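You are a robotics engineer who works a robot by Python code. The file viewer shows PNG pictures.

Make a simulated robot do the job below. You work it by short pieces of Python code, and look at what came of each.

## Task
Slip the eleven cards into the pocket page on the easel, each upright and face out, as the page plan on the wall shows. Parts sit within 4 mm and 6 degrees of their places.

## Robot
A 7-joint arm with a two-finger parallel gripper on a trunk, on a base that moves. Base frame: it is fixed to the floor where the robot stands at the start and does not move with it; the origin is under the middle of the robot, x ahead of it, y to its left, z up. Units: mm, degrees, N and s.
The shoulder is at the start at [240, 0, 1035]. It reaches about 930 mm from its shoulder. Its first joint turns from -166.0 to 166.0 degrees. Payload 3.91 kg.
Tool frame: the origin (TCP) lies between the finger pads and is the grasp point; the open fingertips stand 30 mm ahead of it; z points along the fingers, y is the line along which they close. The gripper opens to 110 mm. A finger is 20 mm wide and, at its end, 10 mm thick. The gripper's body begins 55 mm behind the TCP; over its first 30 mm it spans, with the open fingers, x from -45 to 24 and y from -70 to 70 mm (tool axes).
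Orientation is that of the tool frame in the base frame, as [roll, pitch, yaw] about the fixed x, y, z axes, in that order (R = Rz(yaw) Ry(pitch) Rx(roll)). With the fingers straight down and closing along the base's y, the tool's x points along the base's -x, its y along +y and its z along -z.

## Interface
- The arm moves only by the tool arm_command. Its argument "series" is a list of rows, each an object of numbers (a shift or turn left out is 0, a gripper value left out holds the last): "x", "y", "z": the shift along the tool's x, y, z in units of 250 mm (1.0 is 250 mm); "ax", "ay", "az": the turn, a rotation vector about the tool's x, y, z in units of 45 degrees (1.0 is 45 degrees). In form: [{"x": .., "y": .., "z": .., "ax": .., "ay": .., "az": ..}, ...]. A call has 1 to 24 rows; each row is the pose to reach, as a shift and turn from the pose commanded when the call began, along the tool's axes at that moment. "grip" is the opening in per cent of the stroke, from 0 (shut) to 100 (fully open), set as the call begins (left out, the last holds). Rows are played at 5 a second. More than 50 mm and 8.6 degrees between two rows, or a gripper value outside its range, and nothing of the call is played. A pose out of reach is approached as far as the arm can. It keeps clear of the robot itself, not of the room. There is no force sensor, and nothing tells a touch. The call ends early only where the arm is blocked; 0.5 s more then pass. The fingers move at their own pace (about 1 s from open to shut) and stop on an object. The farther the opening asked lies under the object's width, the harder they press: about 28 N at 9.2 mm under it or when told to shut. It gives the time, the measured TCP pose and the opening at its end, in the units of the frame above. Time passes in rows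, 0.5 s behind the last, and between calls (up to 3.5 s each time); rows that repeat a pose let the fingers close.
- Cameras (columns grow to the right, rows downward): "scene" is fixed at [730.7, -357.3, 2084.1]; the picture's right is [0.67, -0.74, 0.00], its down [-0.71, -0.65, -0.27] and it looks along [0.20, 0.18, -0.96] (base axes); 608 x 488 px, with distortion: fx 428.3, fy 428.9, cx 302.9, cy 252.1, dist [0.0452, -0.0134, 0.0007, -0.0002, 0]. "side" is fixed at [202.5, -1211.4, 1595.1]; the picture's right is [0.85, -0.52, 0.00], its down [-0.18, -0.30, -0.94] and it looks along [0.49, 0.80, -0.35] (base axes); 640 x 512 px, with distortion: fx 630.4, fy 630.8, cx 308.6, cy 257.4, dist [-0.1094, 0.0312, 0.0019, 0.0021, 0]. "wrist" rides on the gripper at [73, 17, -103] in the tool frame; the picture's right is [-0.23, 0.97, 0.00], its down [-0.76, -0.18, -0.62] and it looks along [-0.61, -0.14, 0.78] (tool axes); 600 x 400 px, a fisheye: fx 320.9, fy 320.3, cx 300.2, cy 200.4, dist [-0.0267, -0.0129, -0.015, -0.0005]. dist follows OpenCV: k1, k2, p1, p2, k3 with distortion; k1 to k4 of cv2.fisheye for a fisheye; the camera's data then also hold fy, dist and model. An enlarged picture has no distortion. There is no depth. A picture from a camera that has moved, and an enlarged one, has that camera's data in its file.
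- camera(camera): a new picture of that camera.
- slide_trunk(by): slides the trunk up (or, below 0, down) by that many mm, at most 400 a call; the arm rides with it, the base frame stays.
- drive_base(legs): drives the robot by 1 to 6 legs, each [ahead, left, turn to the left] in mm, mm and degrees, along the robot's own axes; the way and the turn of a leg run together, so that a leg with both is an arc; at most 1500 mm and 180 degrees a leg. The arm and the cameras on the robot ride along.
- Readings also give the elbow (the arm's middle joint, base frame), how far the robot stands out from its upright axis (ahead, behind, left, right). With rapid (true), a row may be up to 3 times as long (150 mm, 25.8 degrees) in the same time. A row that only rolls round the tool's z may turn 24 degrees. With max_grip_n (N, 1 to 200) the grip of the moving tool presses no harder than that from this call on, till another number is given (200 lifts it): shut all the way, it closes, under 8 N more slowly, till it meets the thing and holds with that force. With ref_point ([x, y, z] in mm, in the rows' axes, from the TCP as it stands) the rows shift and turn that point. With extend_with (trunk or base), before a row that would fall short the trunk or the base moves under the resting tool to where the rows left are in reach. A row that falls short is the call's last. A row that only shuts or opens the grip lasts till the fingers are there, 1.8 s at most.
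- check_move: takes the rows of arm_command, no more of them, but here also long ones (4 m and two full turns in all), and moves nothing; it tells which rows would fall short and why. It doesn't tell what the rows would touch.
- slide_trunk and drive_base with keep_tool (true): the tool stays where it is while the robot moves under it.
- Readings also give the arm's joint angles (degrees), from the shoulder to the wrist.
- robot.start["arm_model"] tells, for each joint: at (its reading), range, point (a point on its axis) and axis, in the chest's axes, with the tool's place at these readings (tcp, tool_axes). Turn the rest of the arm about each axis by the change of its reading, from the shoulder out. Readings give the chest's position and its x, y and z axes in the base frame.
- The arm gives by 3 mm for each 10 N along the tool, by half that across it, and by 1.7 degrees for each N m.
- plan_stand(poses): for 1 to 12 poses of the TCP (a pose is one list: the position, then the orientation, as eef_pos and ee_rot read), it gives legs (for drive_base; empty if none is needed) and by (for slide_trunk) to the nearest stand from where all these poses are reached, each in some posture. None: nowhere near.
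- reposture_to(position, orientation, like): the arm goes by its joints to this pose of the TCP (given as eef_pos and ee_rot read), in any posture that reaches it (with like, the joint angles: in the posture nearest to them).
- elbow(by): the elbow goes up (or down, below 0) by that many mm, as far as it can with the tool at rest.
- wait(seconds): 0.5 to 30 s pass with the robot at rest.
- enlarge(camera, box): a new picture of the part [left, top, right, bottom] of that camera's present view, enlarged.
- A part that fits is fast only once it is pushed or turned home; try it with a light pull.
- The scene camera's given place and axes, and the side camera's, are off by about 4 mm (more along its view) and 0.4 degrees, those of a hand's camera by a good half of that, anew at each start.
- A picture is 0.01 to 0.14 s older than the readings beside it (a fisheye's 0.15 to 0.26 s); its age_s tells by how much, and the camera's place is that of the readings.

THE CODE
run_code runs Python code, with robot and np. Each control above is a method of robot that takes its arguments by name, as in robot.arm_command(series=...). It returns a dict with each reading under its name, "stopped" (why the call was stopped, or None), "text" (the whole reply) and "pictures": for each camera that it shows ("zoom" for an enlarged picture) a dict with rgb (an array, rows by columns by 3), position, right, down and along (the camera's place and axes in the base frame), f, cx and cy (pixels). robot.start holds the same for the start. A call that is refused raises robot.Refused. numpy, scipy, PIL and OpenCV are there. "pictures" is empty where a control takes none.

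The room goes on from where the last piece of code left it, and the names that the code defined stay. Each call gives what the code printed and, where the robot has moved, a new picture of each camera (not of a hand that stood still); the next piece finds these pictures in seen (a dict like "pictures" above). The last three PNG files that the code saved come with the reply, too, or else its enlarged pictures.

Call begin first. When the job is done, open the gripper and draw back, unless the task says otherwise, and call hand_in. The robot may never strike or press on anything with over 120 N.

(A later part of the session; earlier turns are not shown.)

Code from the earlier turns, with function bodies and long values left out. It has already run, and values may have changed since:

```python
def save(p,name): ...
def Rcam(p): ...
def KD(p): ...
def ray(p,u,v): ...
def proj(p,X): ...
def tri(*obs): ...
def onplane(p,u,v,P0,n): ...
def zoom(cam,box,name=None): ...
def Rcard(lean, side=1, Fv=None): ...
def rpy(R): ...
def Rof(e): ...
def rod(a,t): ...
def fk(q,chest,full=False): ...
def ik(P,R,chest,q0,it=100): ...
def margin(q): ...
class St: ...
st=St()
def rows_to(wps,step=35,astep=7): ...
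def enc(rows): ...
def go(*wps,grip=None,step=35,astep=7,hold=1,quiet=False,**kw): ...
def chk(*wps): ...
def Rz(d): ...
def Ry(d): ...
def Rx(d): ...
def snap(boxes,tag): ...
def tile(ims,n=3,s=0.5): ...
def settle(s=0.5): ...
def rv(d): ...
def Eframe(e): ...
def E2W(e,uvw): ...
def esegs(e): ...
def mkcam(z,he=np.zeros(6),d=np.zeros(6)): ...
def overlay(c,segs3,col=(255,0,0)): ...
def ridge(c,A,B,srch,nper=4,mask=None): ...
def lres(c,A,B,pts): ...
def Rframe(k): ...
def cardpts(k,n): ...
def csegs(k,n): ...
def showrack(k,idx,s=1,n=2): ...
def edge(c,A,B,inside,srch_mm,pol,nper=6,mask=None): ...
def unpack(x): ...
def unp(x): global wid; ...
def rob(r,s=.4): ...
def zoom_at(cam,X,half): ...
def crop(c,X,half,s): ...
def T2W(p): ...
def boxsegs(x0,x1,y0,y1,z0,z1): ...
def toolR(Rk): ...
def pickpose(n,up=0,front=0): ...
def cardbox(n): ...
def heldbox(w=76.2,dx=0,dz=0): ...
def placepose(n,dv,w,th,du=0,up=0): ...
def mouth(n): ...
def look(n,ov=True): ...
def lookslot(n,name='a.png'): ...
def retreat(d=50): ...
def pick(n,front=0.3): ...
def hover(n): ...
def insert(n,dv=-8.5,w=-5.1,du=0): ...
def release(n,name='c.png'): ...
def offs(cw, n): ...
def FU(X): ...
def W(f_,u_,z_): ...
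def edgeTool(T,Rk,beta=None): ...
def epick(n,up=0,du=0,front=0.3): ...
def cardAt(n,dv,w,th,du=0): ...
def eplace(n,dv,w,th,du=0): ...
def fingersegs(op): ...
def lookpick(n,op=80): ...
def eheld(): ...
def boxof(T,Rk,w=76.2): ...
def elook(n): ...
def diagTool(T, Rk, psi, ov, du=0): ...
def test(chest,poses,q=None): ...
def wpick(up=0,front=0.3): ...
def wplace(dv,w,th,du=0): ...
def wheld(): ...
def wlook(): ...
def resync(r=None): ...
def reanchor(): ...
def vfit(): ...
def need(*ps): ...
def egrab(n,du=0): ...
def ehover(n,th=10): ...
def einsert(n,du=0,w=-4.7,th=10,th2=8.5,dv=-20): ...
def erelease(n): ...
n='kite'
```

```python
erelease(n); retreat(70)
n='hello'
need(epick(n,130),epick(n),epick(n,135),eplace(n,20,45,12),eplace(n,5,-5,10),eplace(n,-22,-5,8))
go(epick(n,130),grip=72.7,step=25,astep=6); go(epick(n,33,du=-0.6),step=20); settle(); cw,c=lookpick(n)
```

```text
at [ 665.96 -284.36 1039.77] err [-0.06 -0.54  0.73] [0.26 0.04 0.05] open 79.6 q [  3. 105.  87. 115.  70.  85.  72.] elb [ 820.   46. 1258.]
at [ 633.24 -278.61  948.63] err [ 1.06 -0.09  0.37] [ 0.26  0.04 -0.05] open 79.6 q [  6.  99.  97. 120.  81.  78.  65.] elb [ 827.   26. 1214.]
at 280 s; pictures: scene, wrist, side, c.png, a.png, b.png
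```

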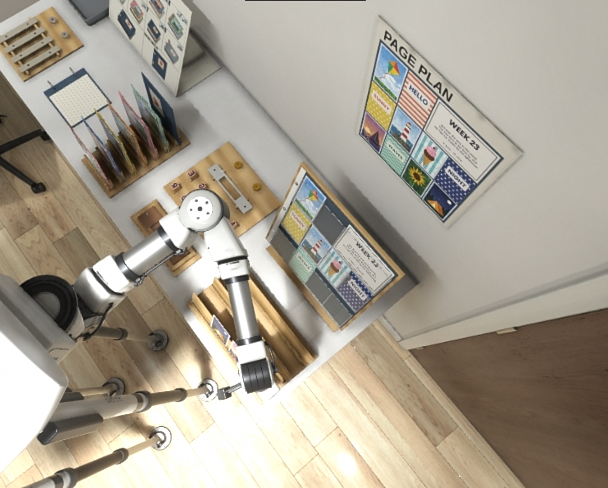

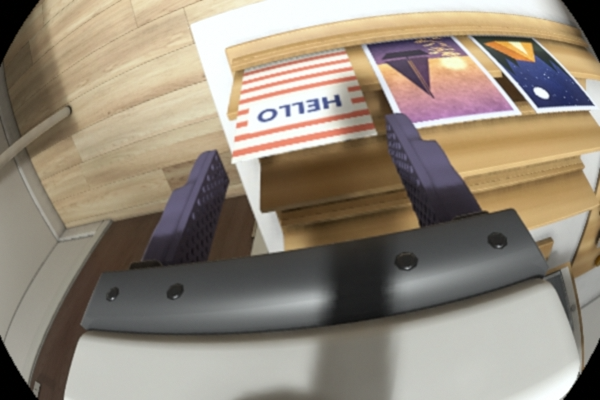

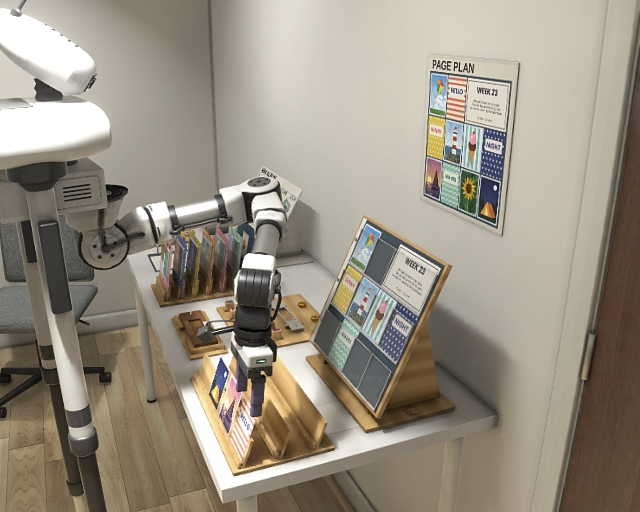

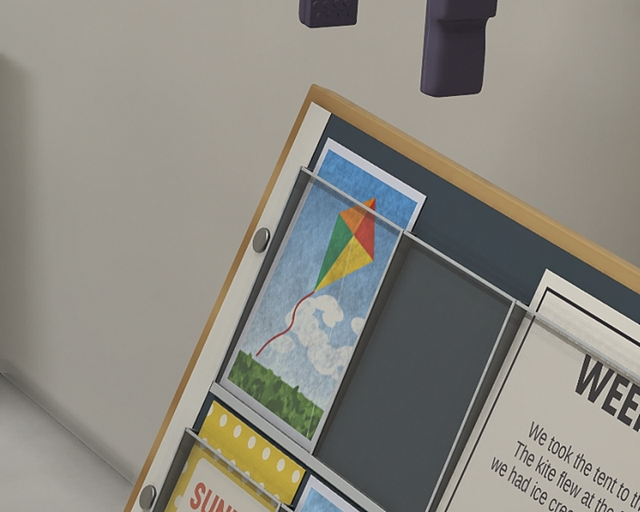

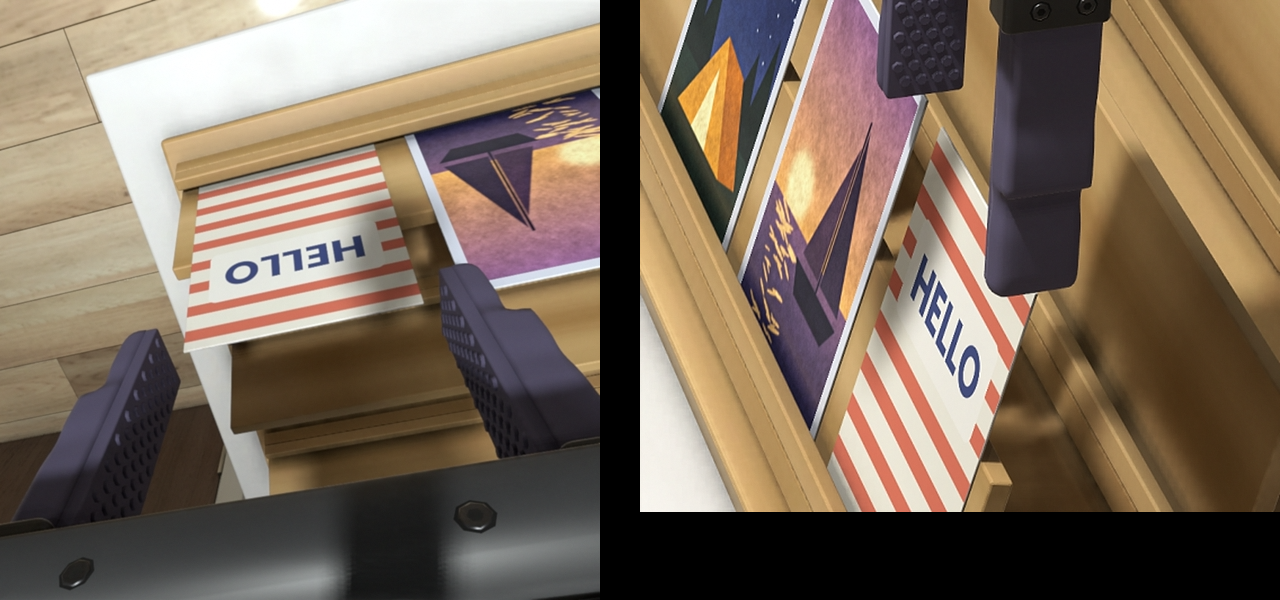

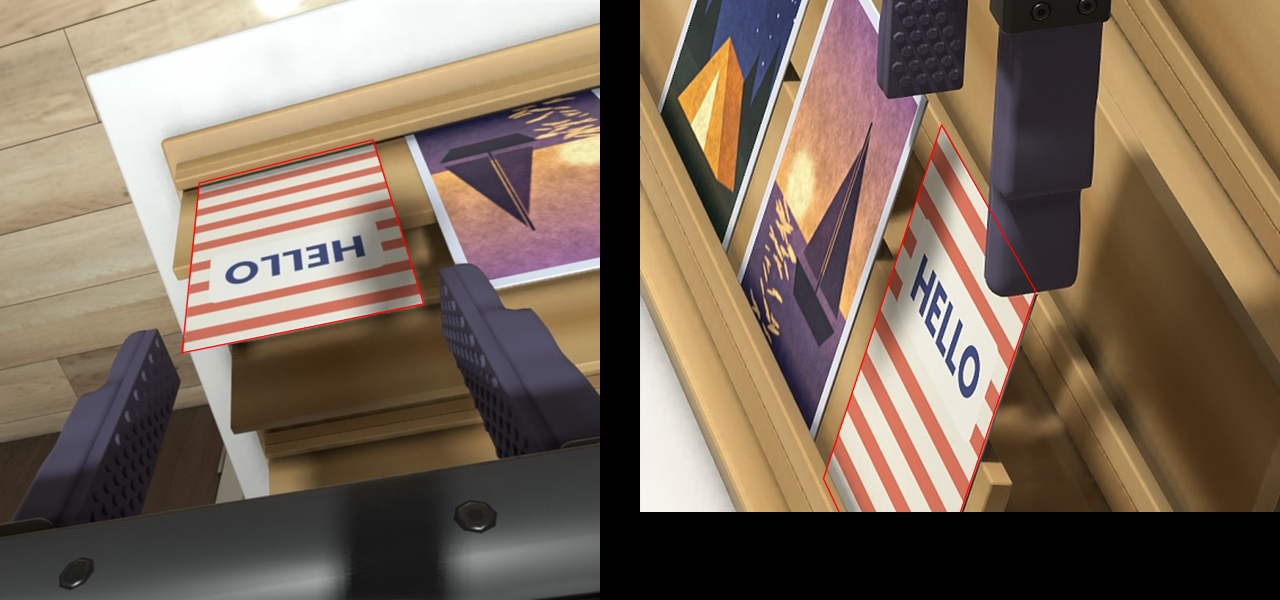

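```python
egrab(n,0.0); cw,c=ehover(n)
```

```text
at [ 621.99 -277.45  917.62] err [1.51 0.05 1.98] [ 0.26  0.04 -0.05] open 79.6 q [  7.  97. 101. 121.  85.  75.  63.] elb [ 828.   16. 1201.]
grip 75.7
at [1053.81 -170.51 1238.05] err [ 1.39 -2.09 -0.05] [ 0.19  0.   -0.24] open 75.7 q [  2. 113.  84.  42.  78. 111. 142.] elb [ 802.   47. 1308.]
75.7
at 297 s; pictures: scene, wrist, side, a.png, b.png
```

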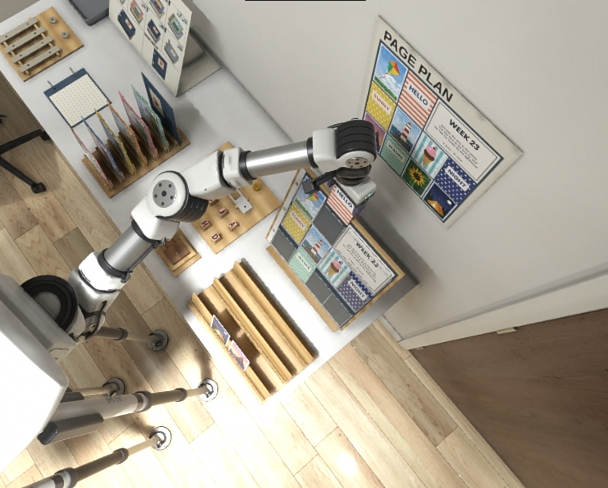

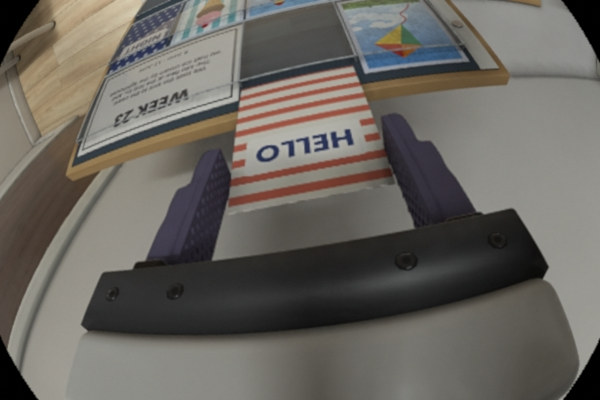

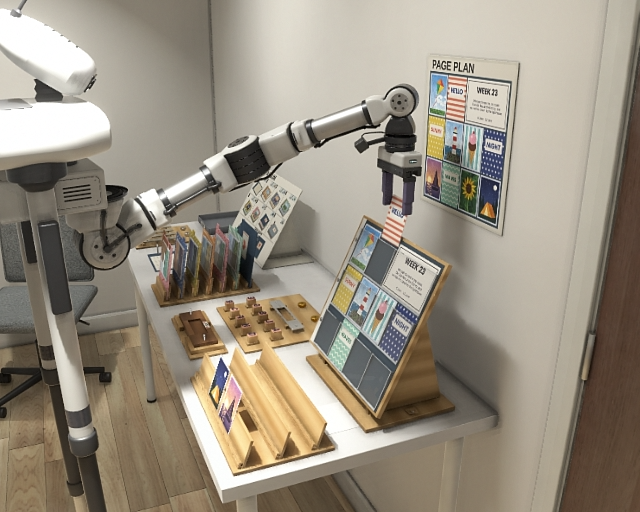

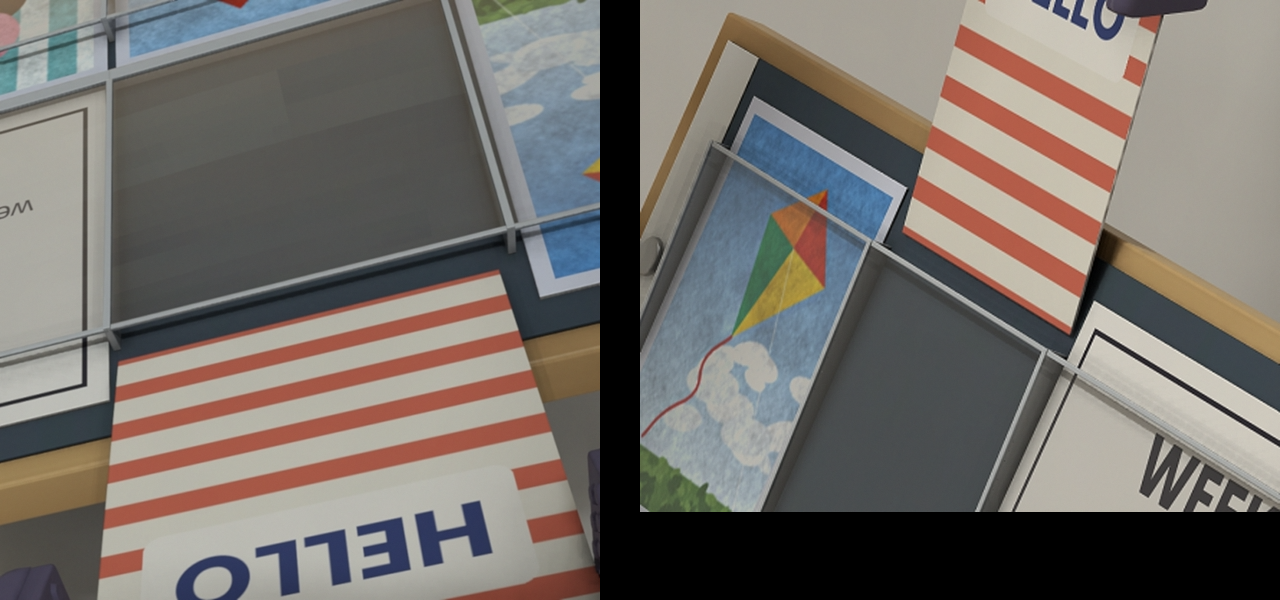

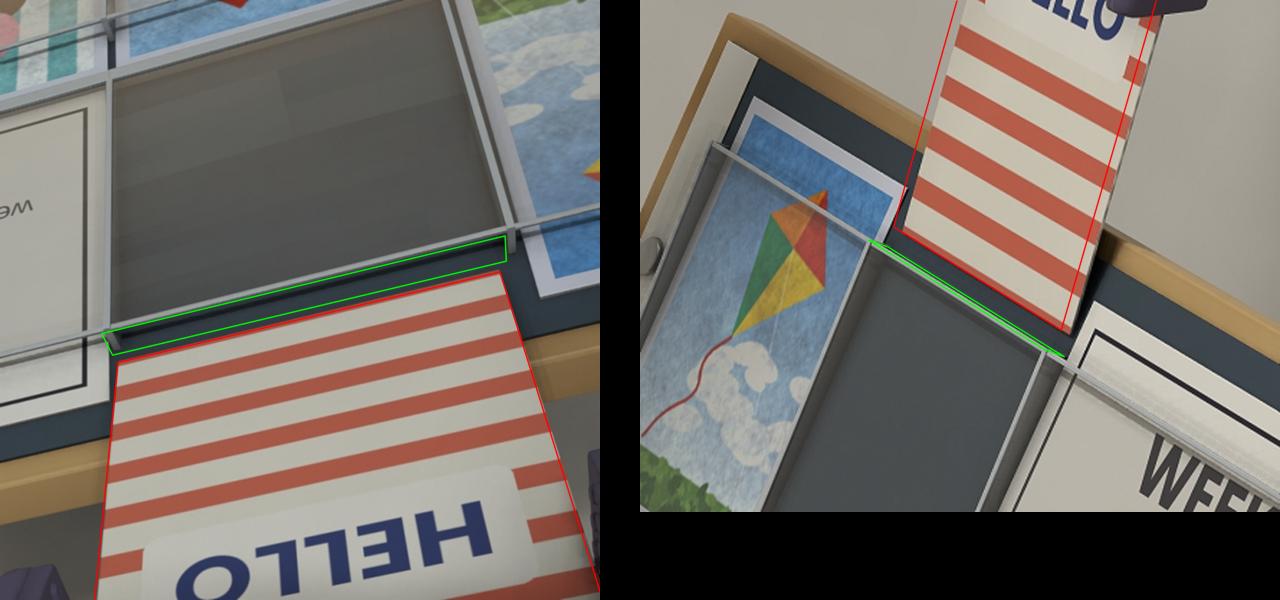

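```python
go(eplace(n,5,-3.4,10,-1.2),step=1,quiet=True); cw,c=einsert(n,du=-1.1,w=-3.7,th2=8)
```

```text
at [1047.28 -168.35 1214.73] err [ 3.02 -1.85 -0.53] [ 0.2   0.1  -0.25] open 75.7 q [ -0. 111.  84.  47.  77. 110. 139.] elb [ 814.   64. 1297.]
75.7
at 302 s; pictures: scene, wrist, side, a.png, b.png
```

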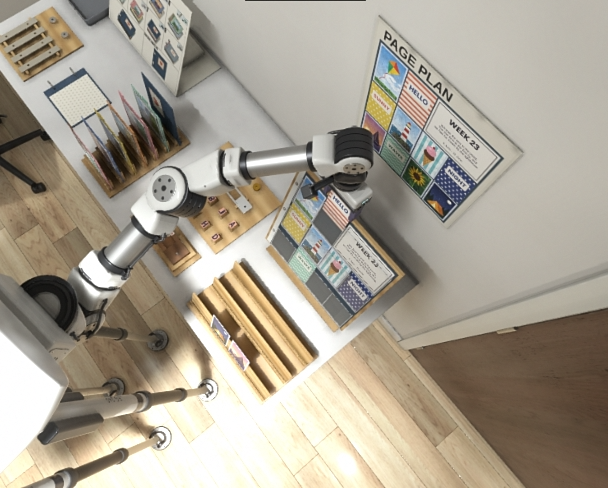

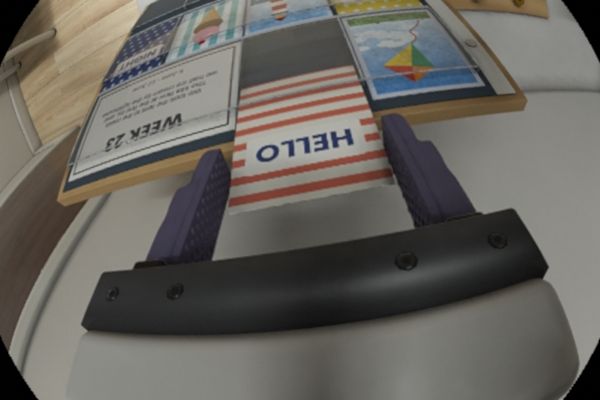

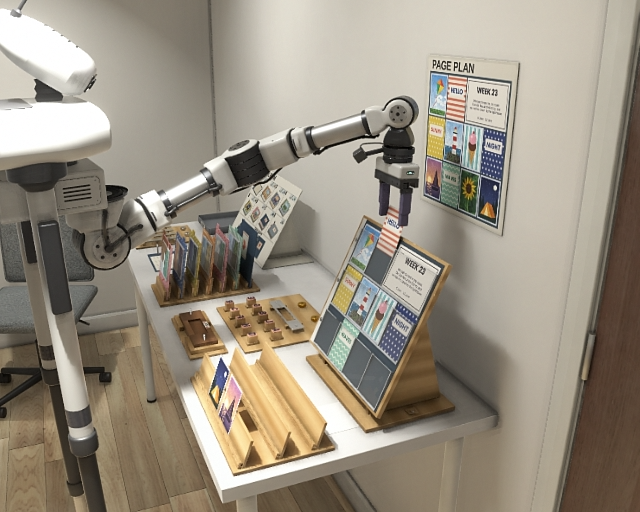

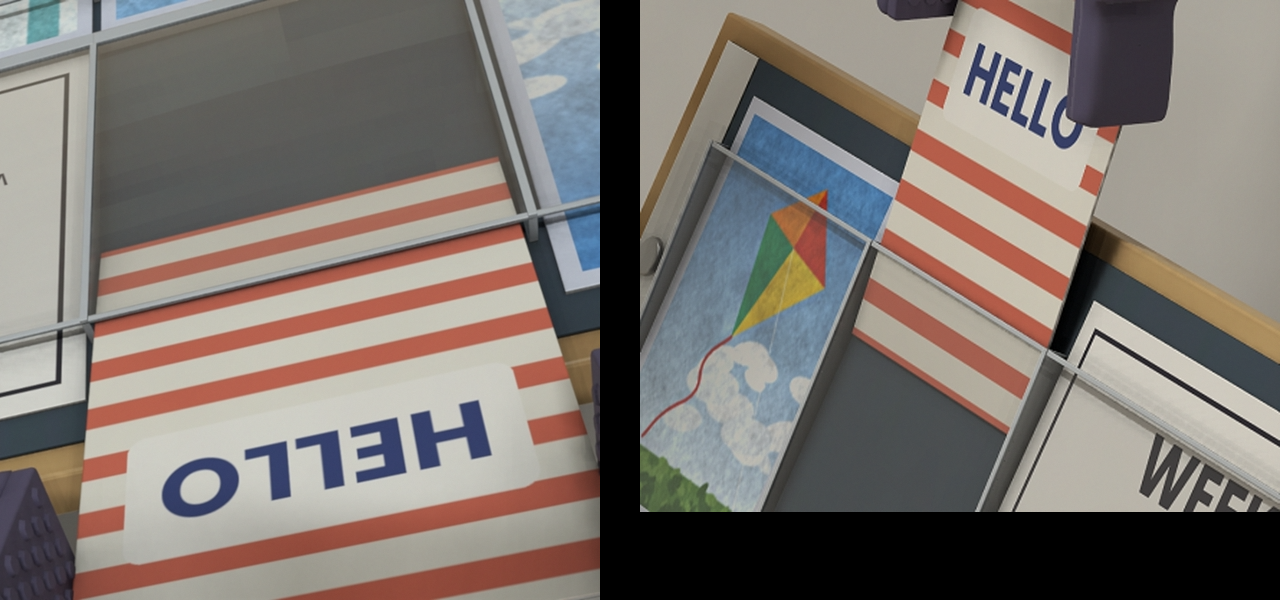

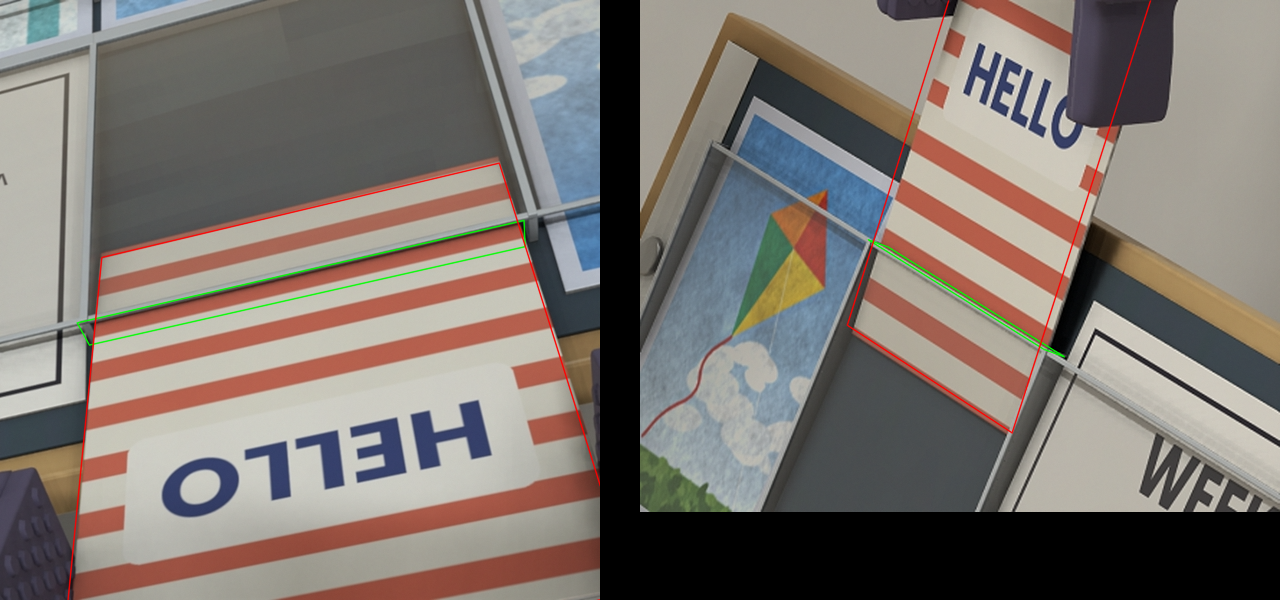

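```python
erelease(n); retreat(70)
n='boat'
need(epick(n,130),epick(n),epick(n,135),eplace(n,20,45,12),eplace(n,5,-5,10),eplace(n,-22,-5,8))
go(epick(n,130),grip=72.7,step=25,astep=6); go(epick(n,33,du=-0.3),step=20); settle(); cw,c=lookpick(n)
```

```text
at [ 680.03 -196.17 1039.68] err [ 1.37 -1.33  1.52] [ 0.08  0.17 -0.13] open 79.9 q [-13. 104.  83. 128.  70.  86.  74.] elb [ 821.  140. 1257.]
at [ 647.27 -190.72  948.55] err [1.73 0.02 0.55] [ 0.08  0.17 -0.13] open 79.9 q [ -9.  99.  96. 134.  82.  78.  67.] elb [ 834.  119. 1213.]
at 311 s; pictures: scene, wrist, side, c.png, a.png, b.png
```

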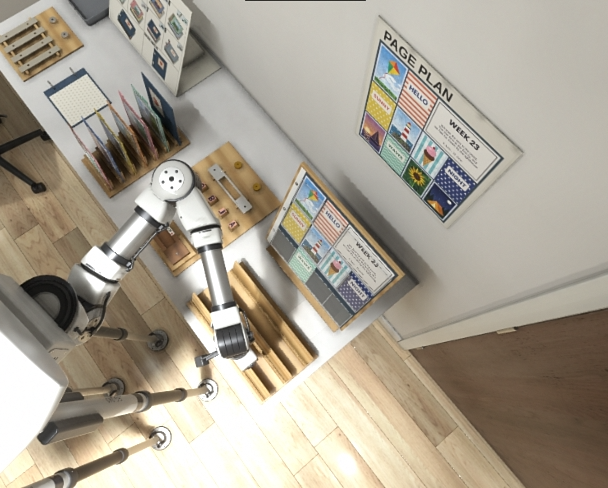

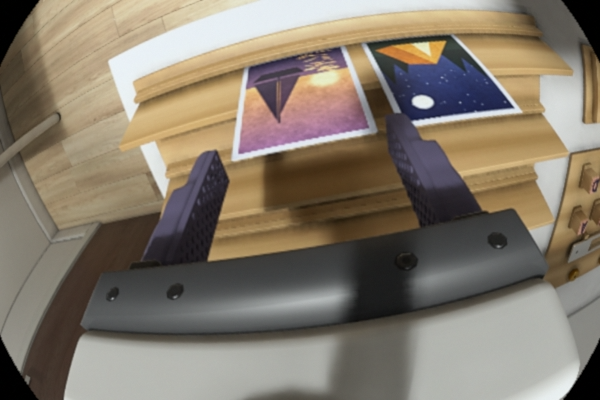

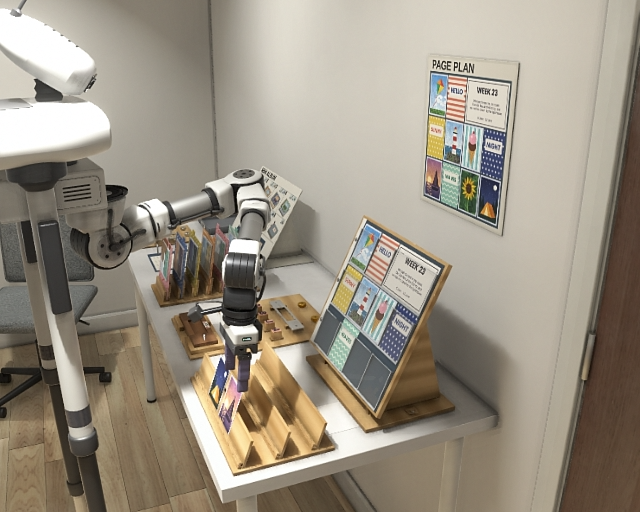

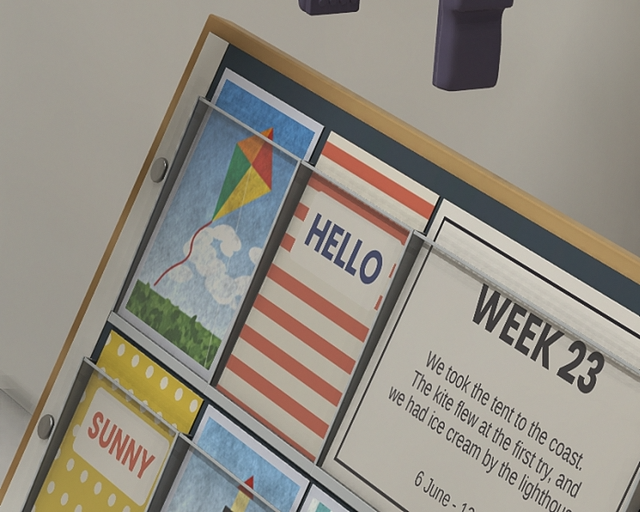

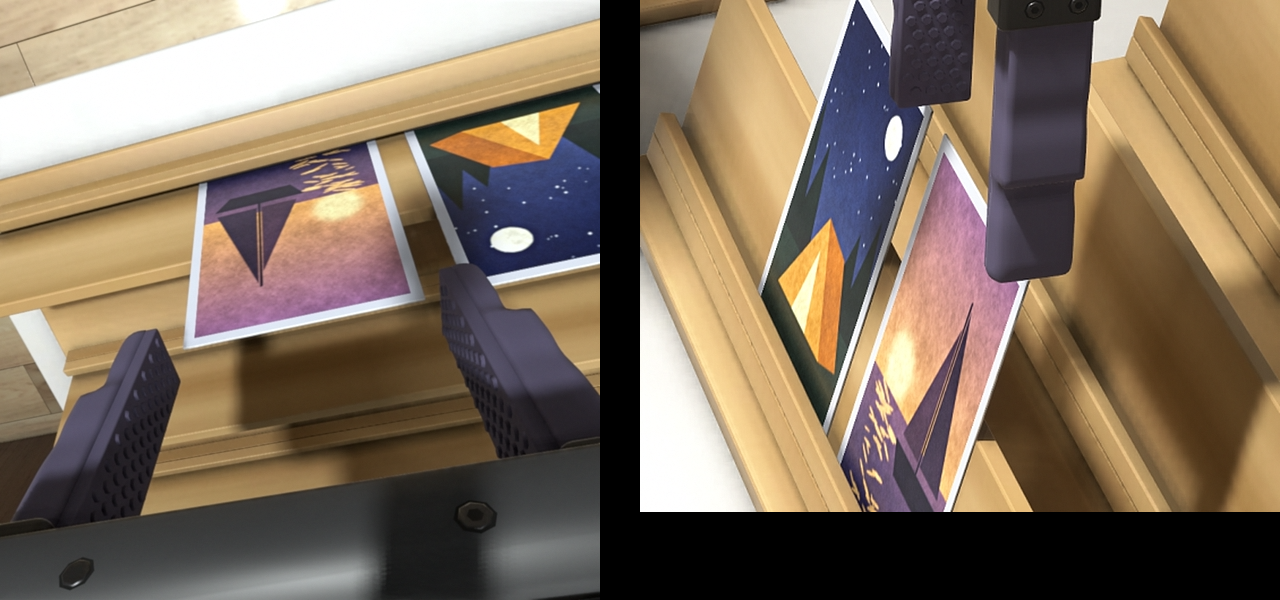

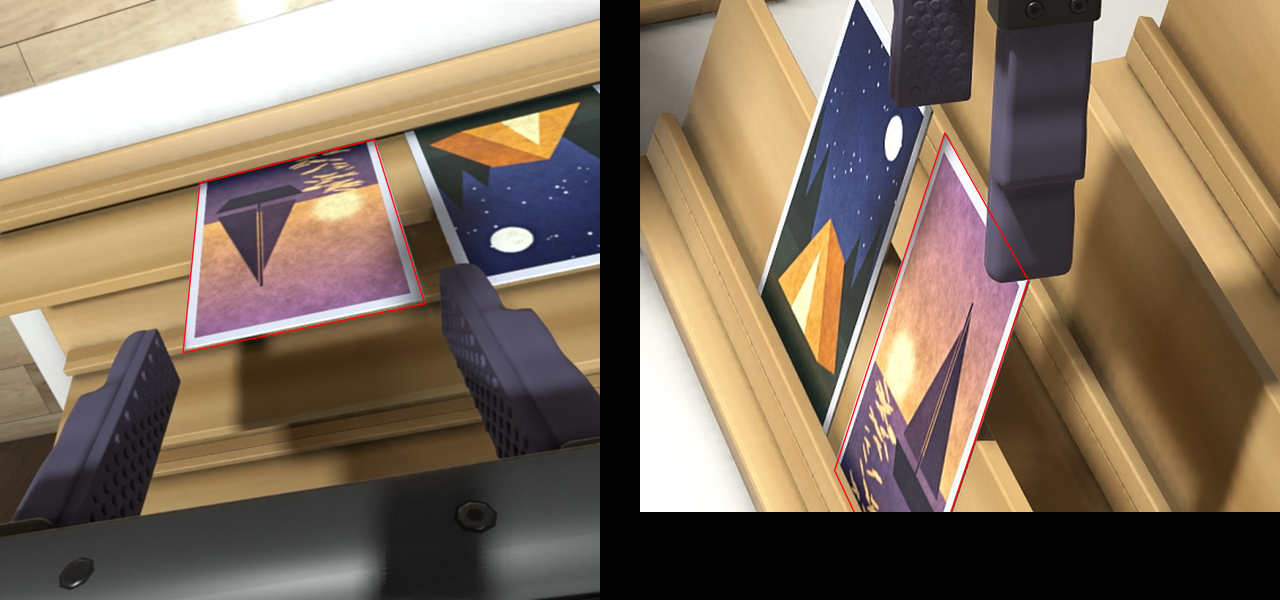

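```python
egrab(n,0.0); cw,c=ehover(n)
```

```text
at [ 636.06 -189.26  917.54] err [ 2.34 -0.54  1.66] [ 0.08  0.17 -0.13] open 79.9 q [ -8.  97. 100. 135.  88.  75.  64.] elb [ 835.  112. 1204.]
grip 76.0
at [ 976.41  -76.9  1042.26] err [ 2.69 -1.4  -0.16] [-0.21  0.06 -0.34] open 76.0 q [-29.  99.  86.  95.  81.  93. 123.] elb [ 803.  238. 1223.]
76.0
at 327 s; pictures: scene, wrist, side, a.png, b.png
```

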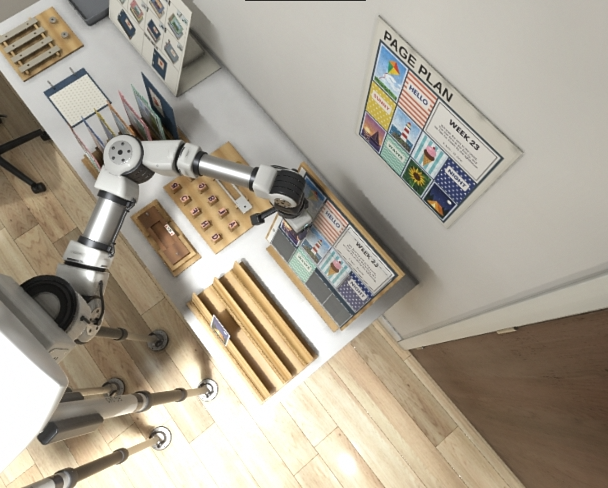

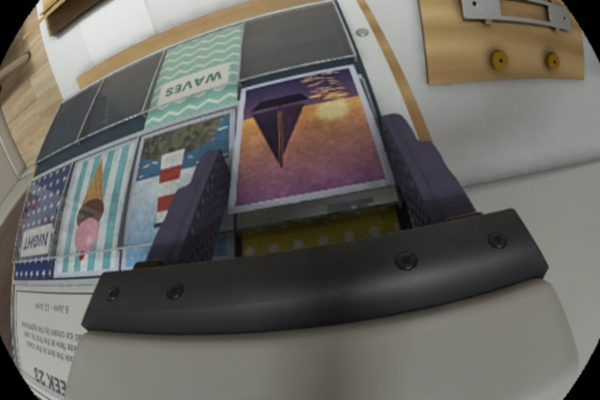

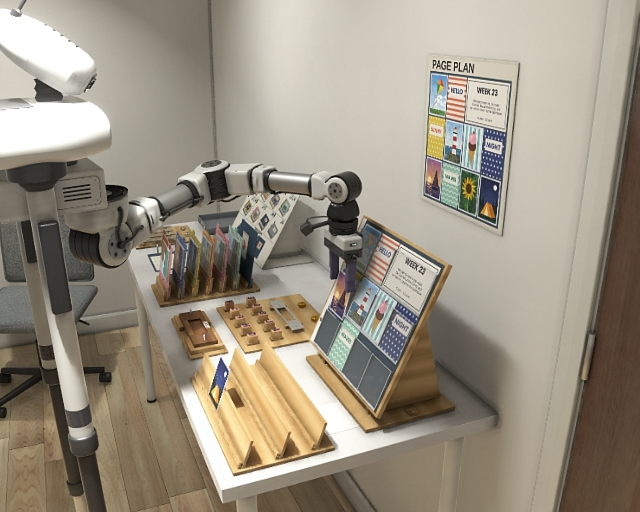

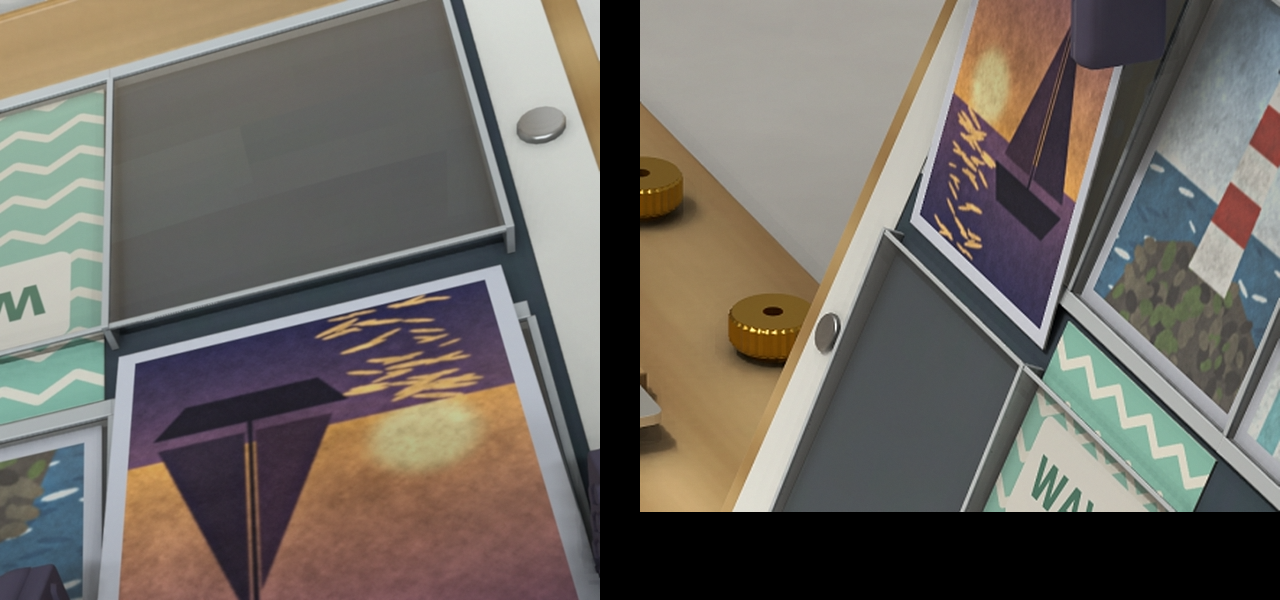

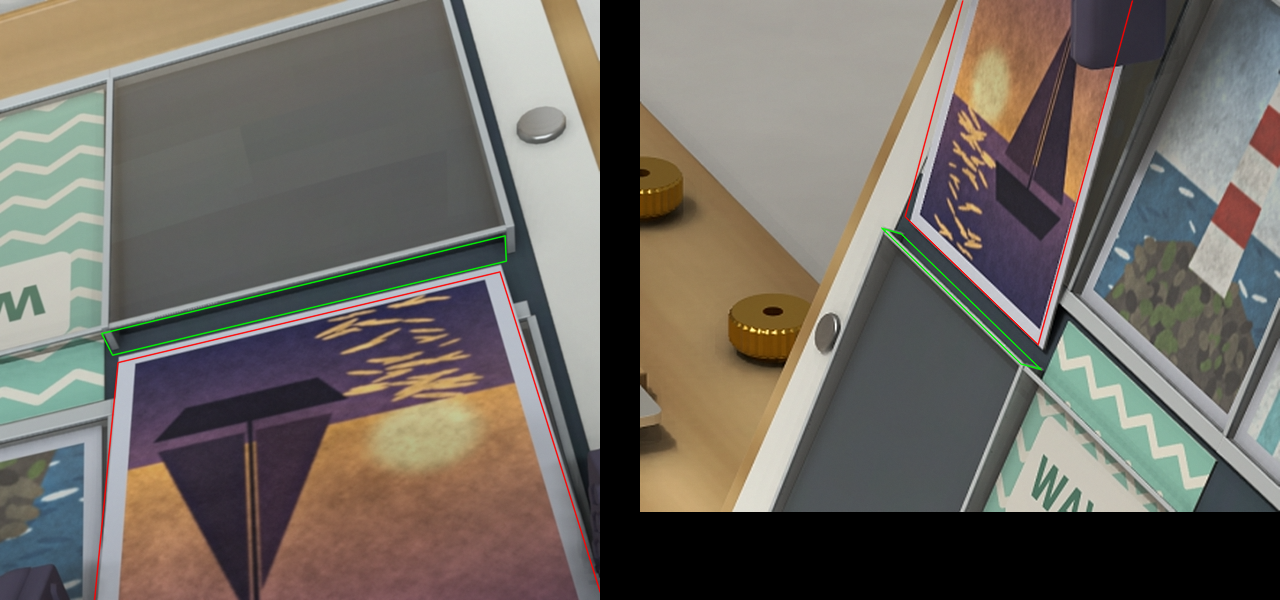

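```python
go(eplace(n,5,-3.6,10,-0.9),step=1,quiet=True); cw,c=einsert(n,du=-0.8,w=-4.4,th2=9,dv=-19)
```

```text
at [ 969.1   -74.92 1019.86] err [ 1.6  -1.98  1.54] [ 0.    0.13 -0.14] open 76.0 q [-29.  98.  88.  97.  81.  92. 122.] elb [ 802.  245. 1214.]
76.0
at 331 s; pictures: scene, wrist, side, a.png, b.png
```

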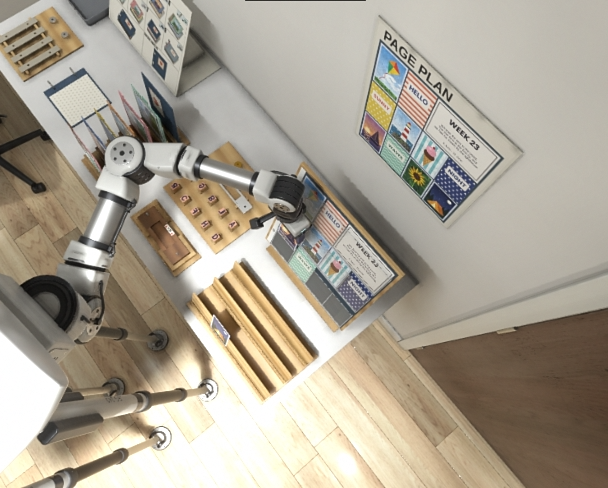

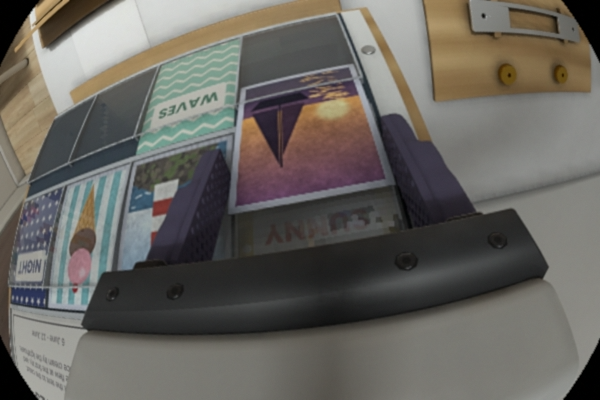

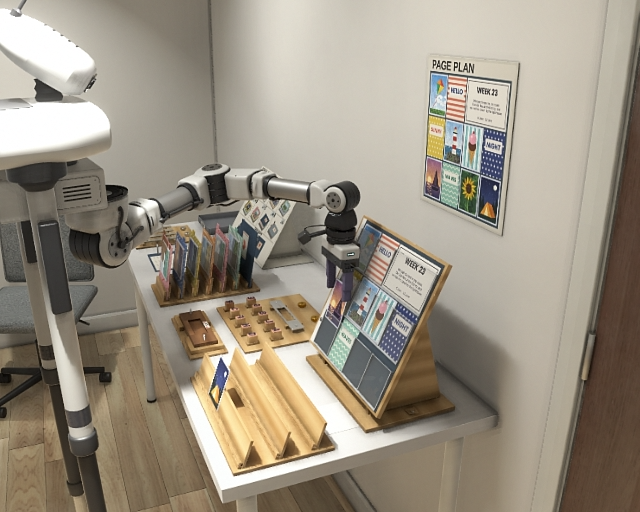

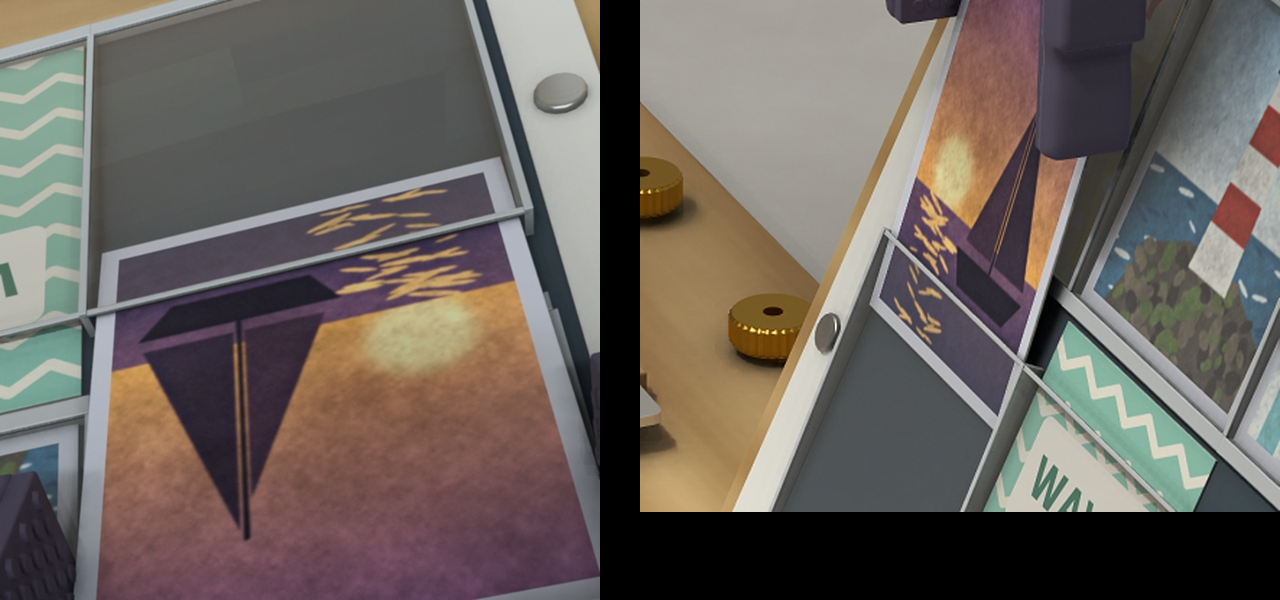

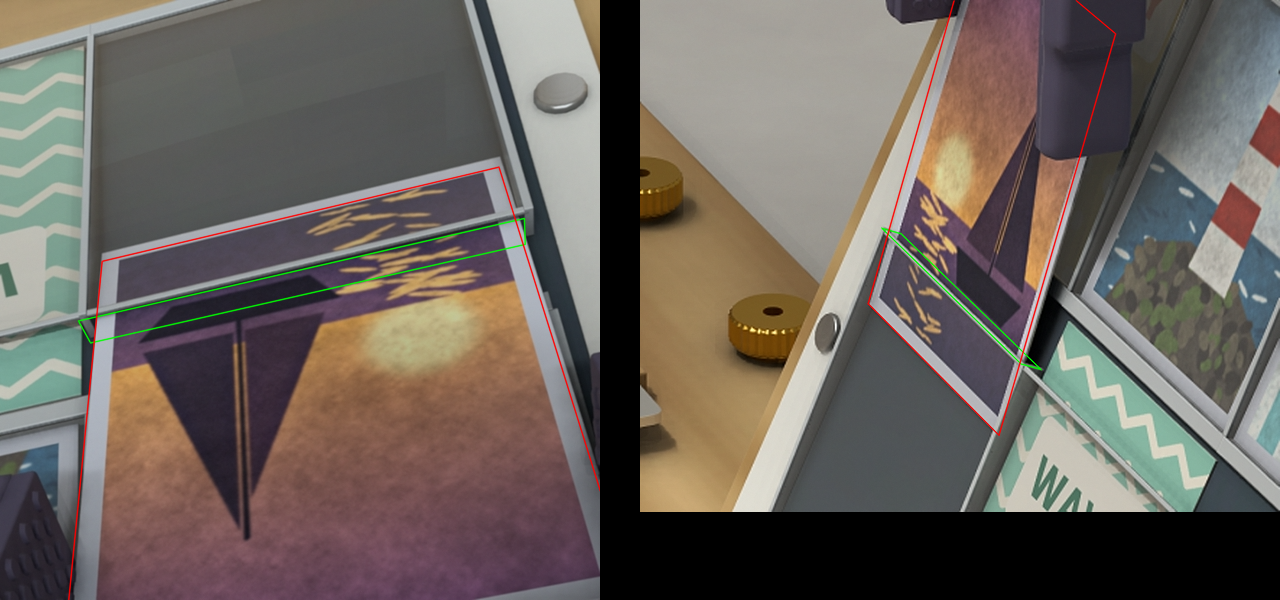

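```python
erelease(n); retreat(70)
n='tent'
need(epick(n,130),epick(n),epick(n,135),eplace(n,20,45,12),eplace(n,5,-5,10),eplace(n,-22,-5,8))
go(epick(n,130),grip=77,step=25,astep=6); go(epick(n,33,du=0),step=20); settle(); cw,c=lookpick(n)
```

```text
at [ 694.07 -108.2  1039.6 ] err [ 2.03 -0.5  -0.8 ] [-0.15  0.   -0.01] open 84.8 q [-30. 103.  79. 138.  68.  87.  81.] elb [ 798.  240. 1249.]
at [ 661.26 -103.05  948.47] err [ 0.84 -0.95  0.83] [-0.    0.28 -0.22] open 84.8 q [-27.  98.  94. 144.  84.  79.  73.] elb [ 810.  229. 1213.]
at 339 s; pictures: scene, wrist, side, c.png, a.png, b.png
```

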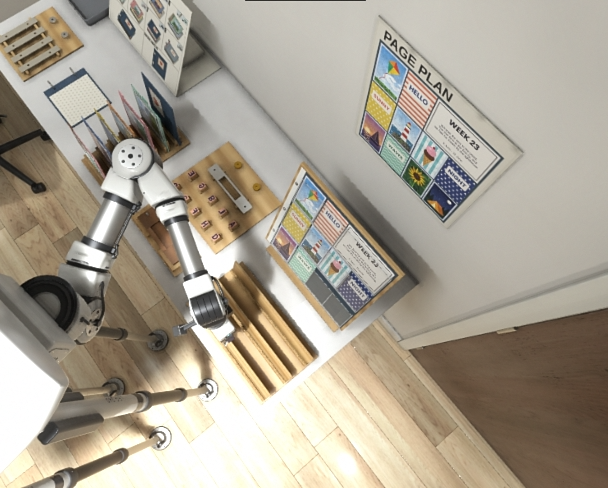

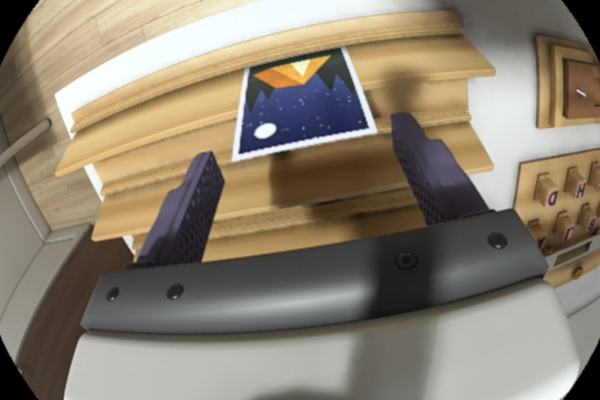

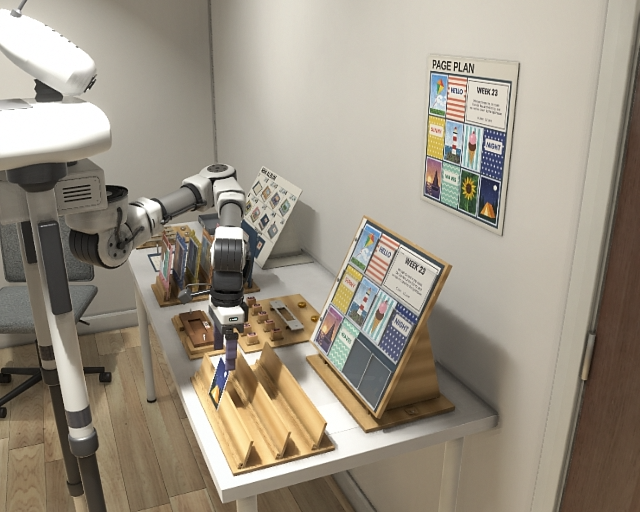

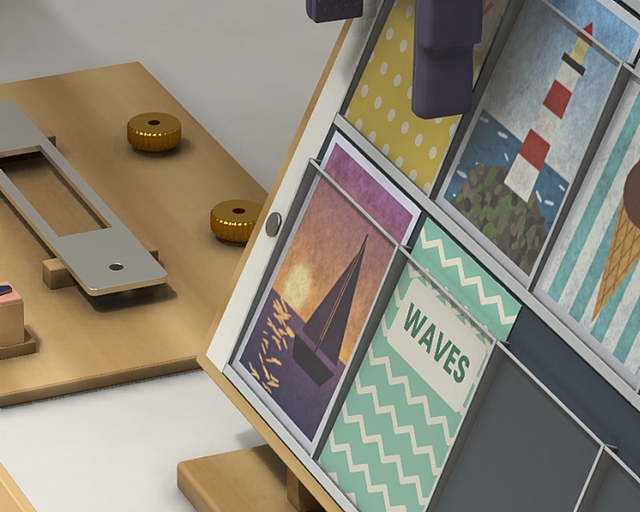

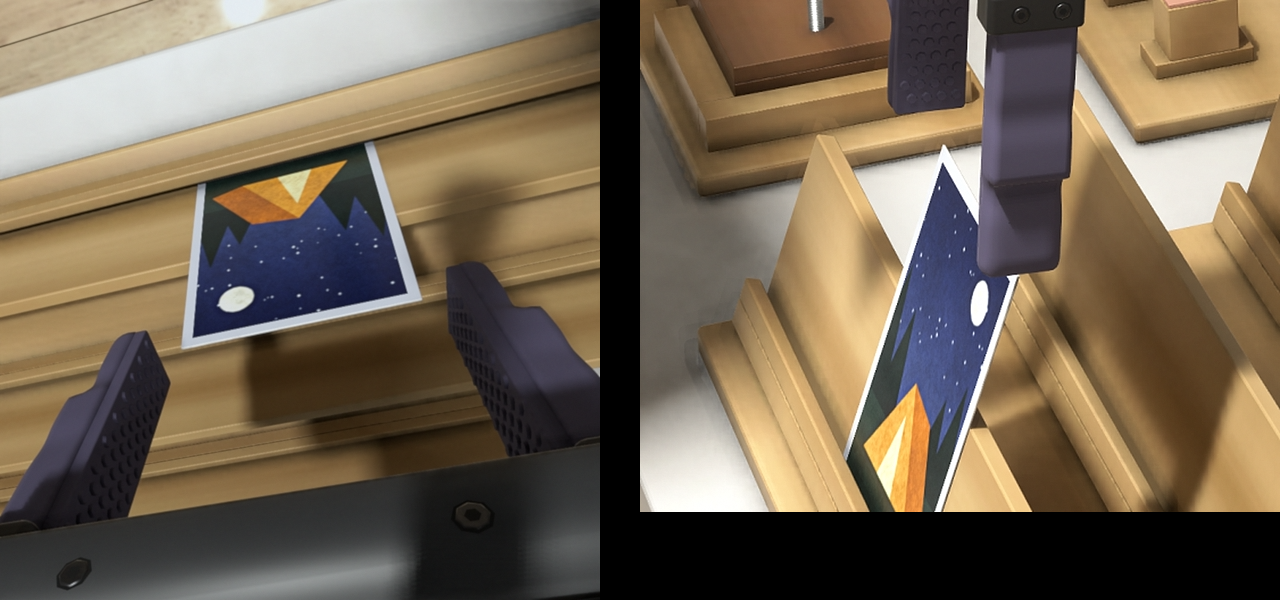

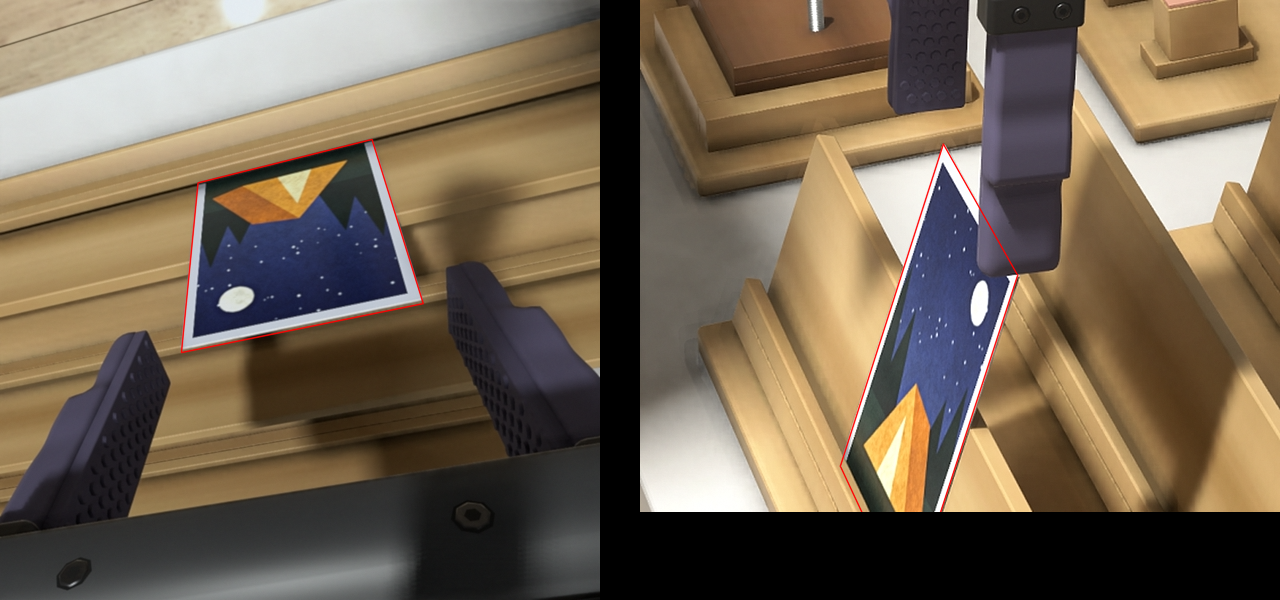

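```python
egrab(n,0.3); cw,c=ehover(n)
```

```text
at [ 650.06 -101.59  917.46] err [0.24 0.69 1.54] [ 0.06  0.07 -0.13] open 84.8 q [-25.  96. 100. 145.  90.  77.  70.] elb [ 817.  218. 1196.]
grip 75.6
at [ 938.52 -314.5  1042.2 ] err [ 1.58 -1.8  -0.4 ] [ 0.2   0.1  -0.04] open 75.6 q [  6. 101.  92.  71.  79.  92. 112.] elb [ 825.   29. 1226.]
75.6
at 356 s; pictures: scene, wrist, side, a.png, b.png
```

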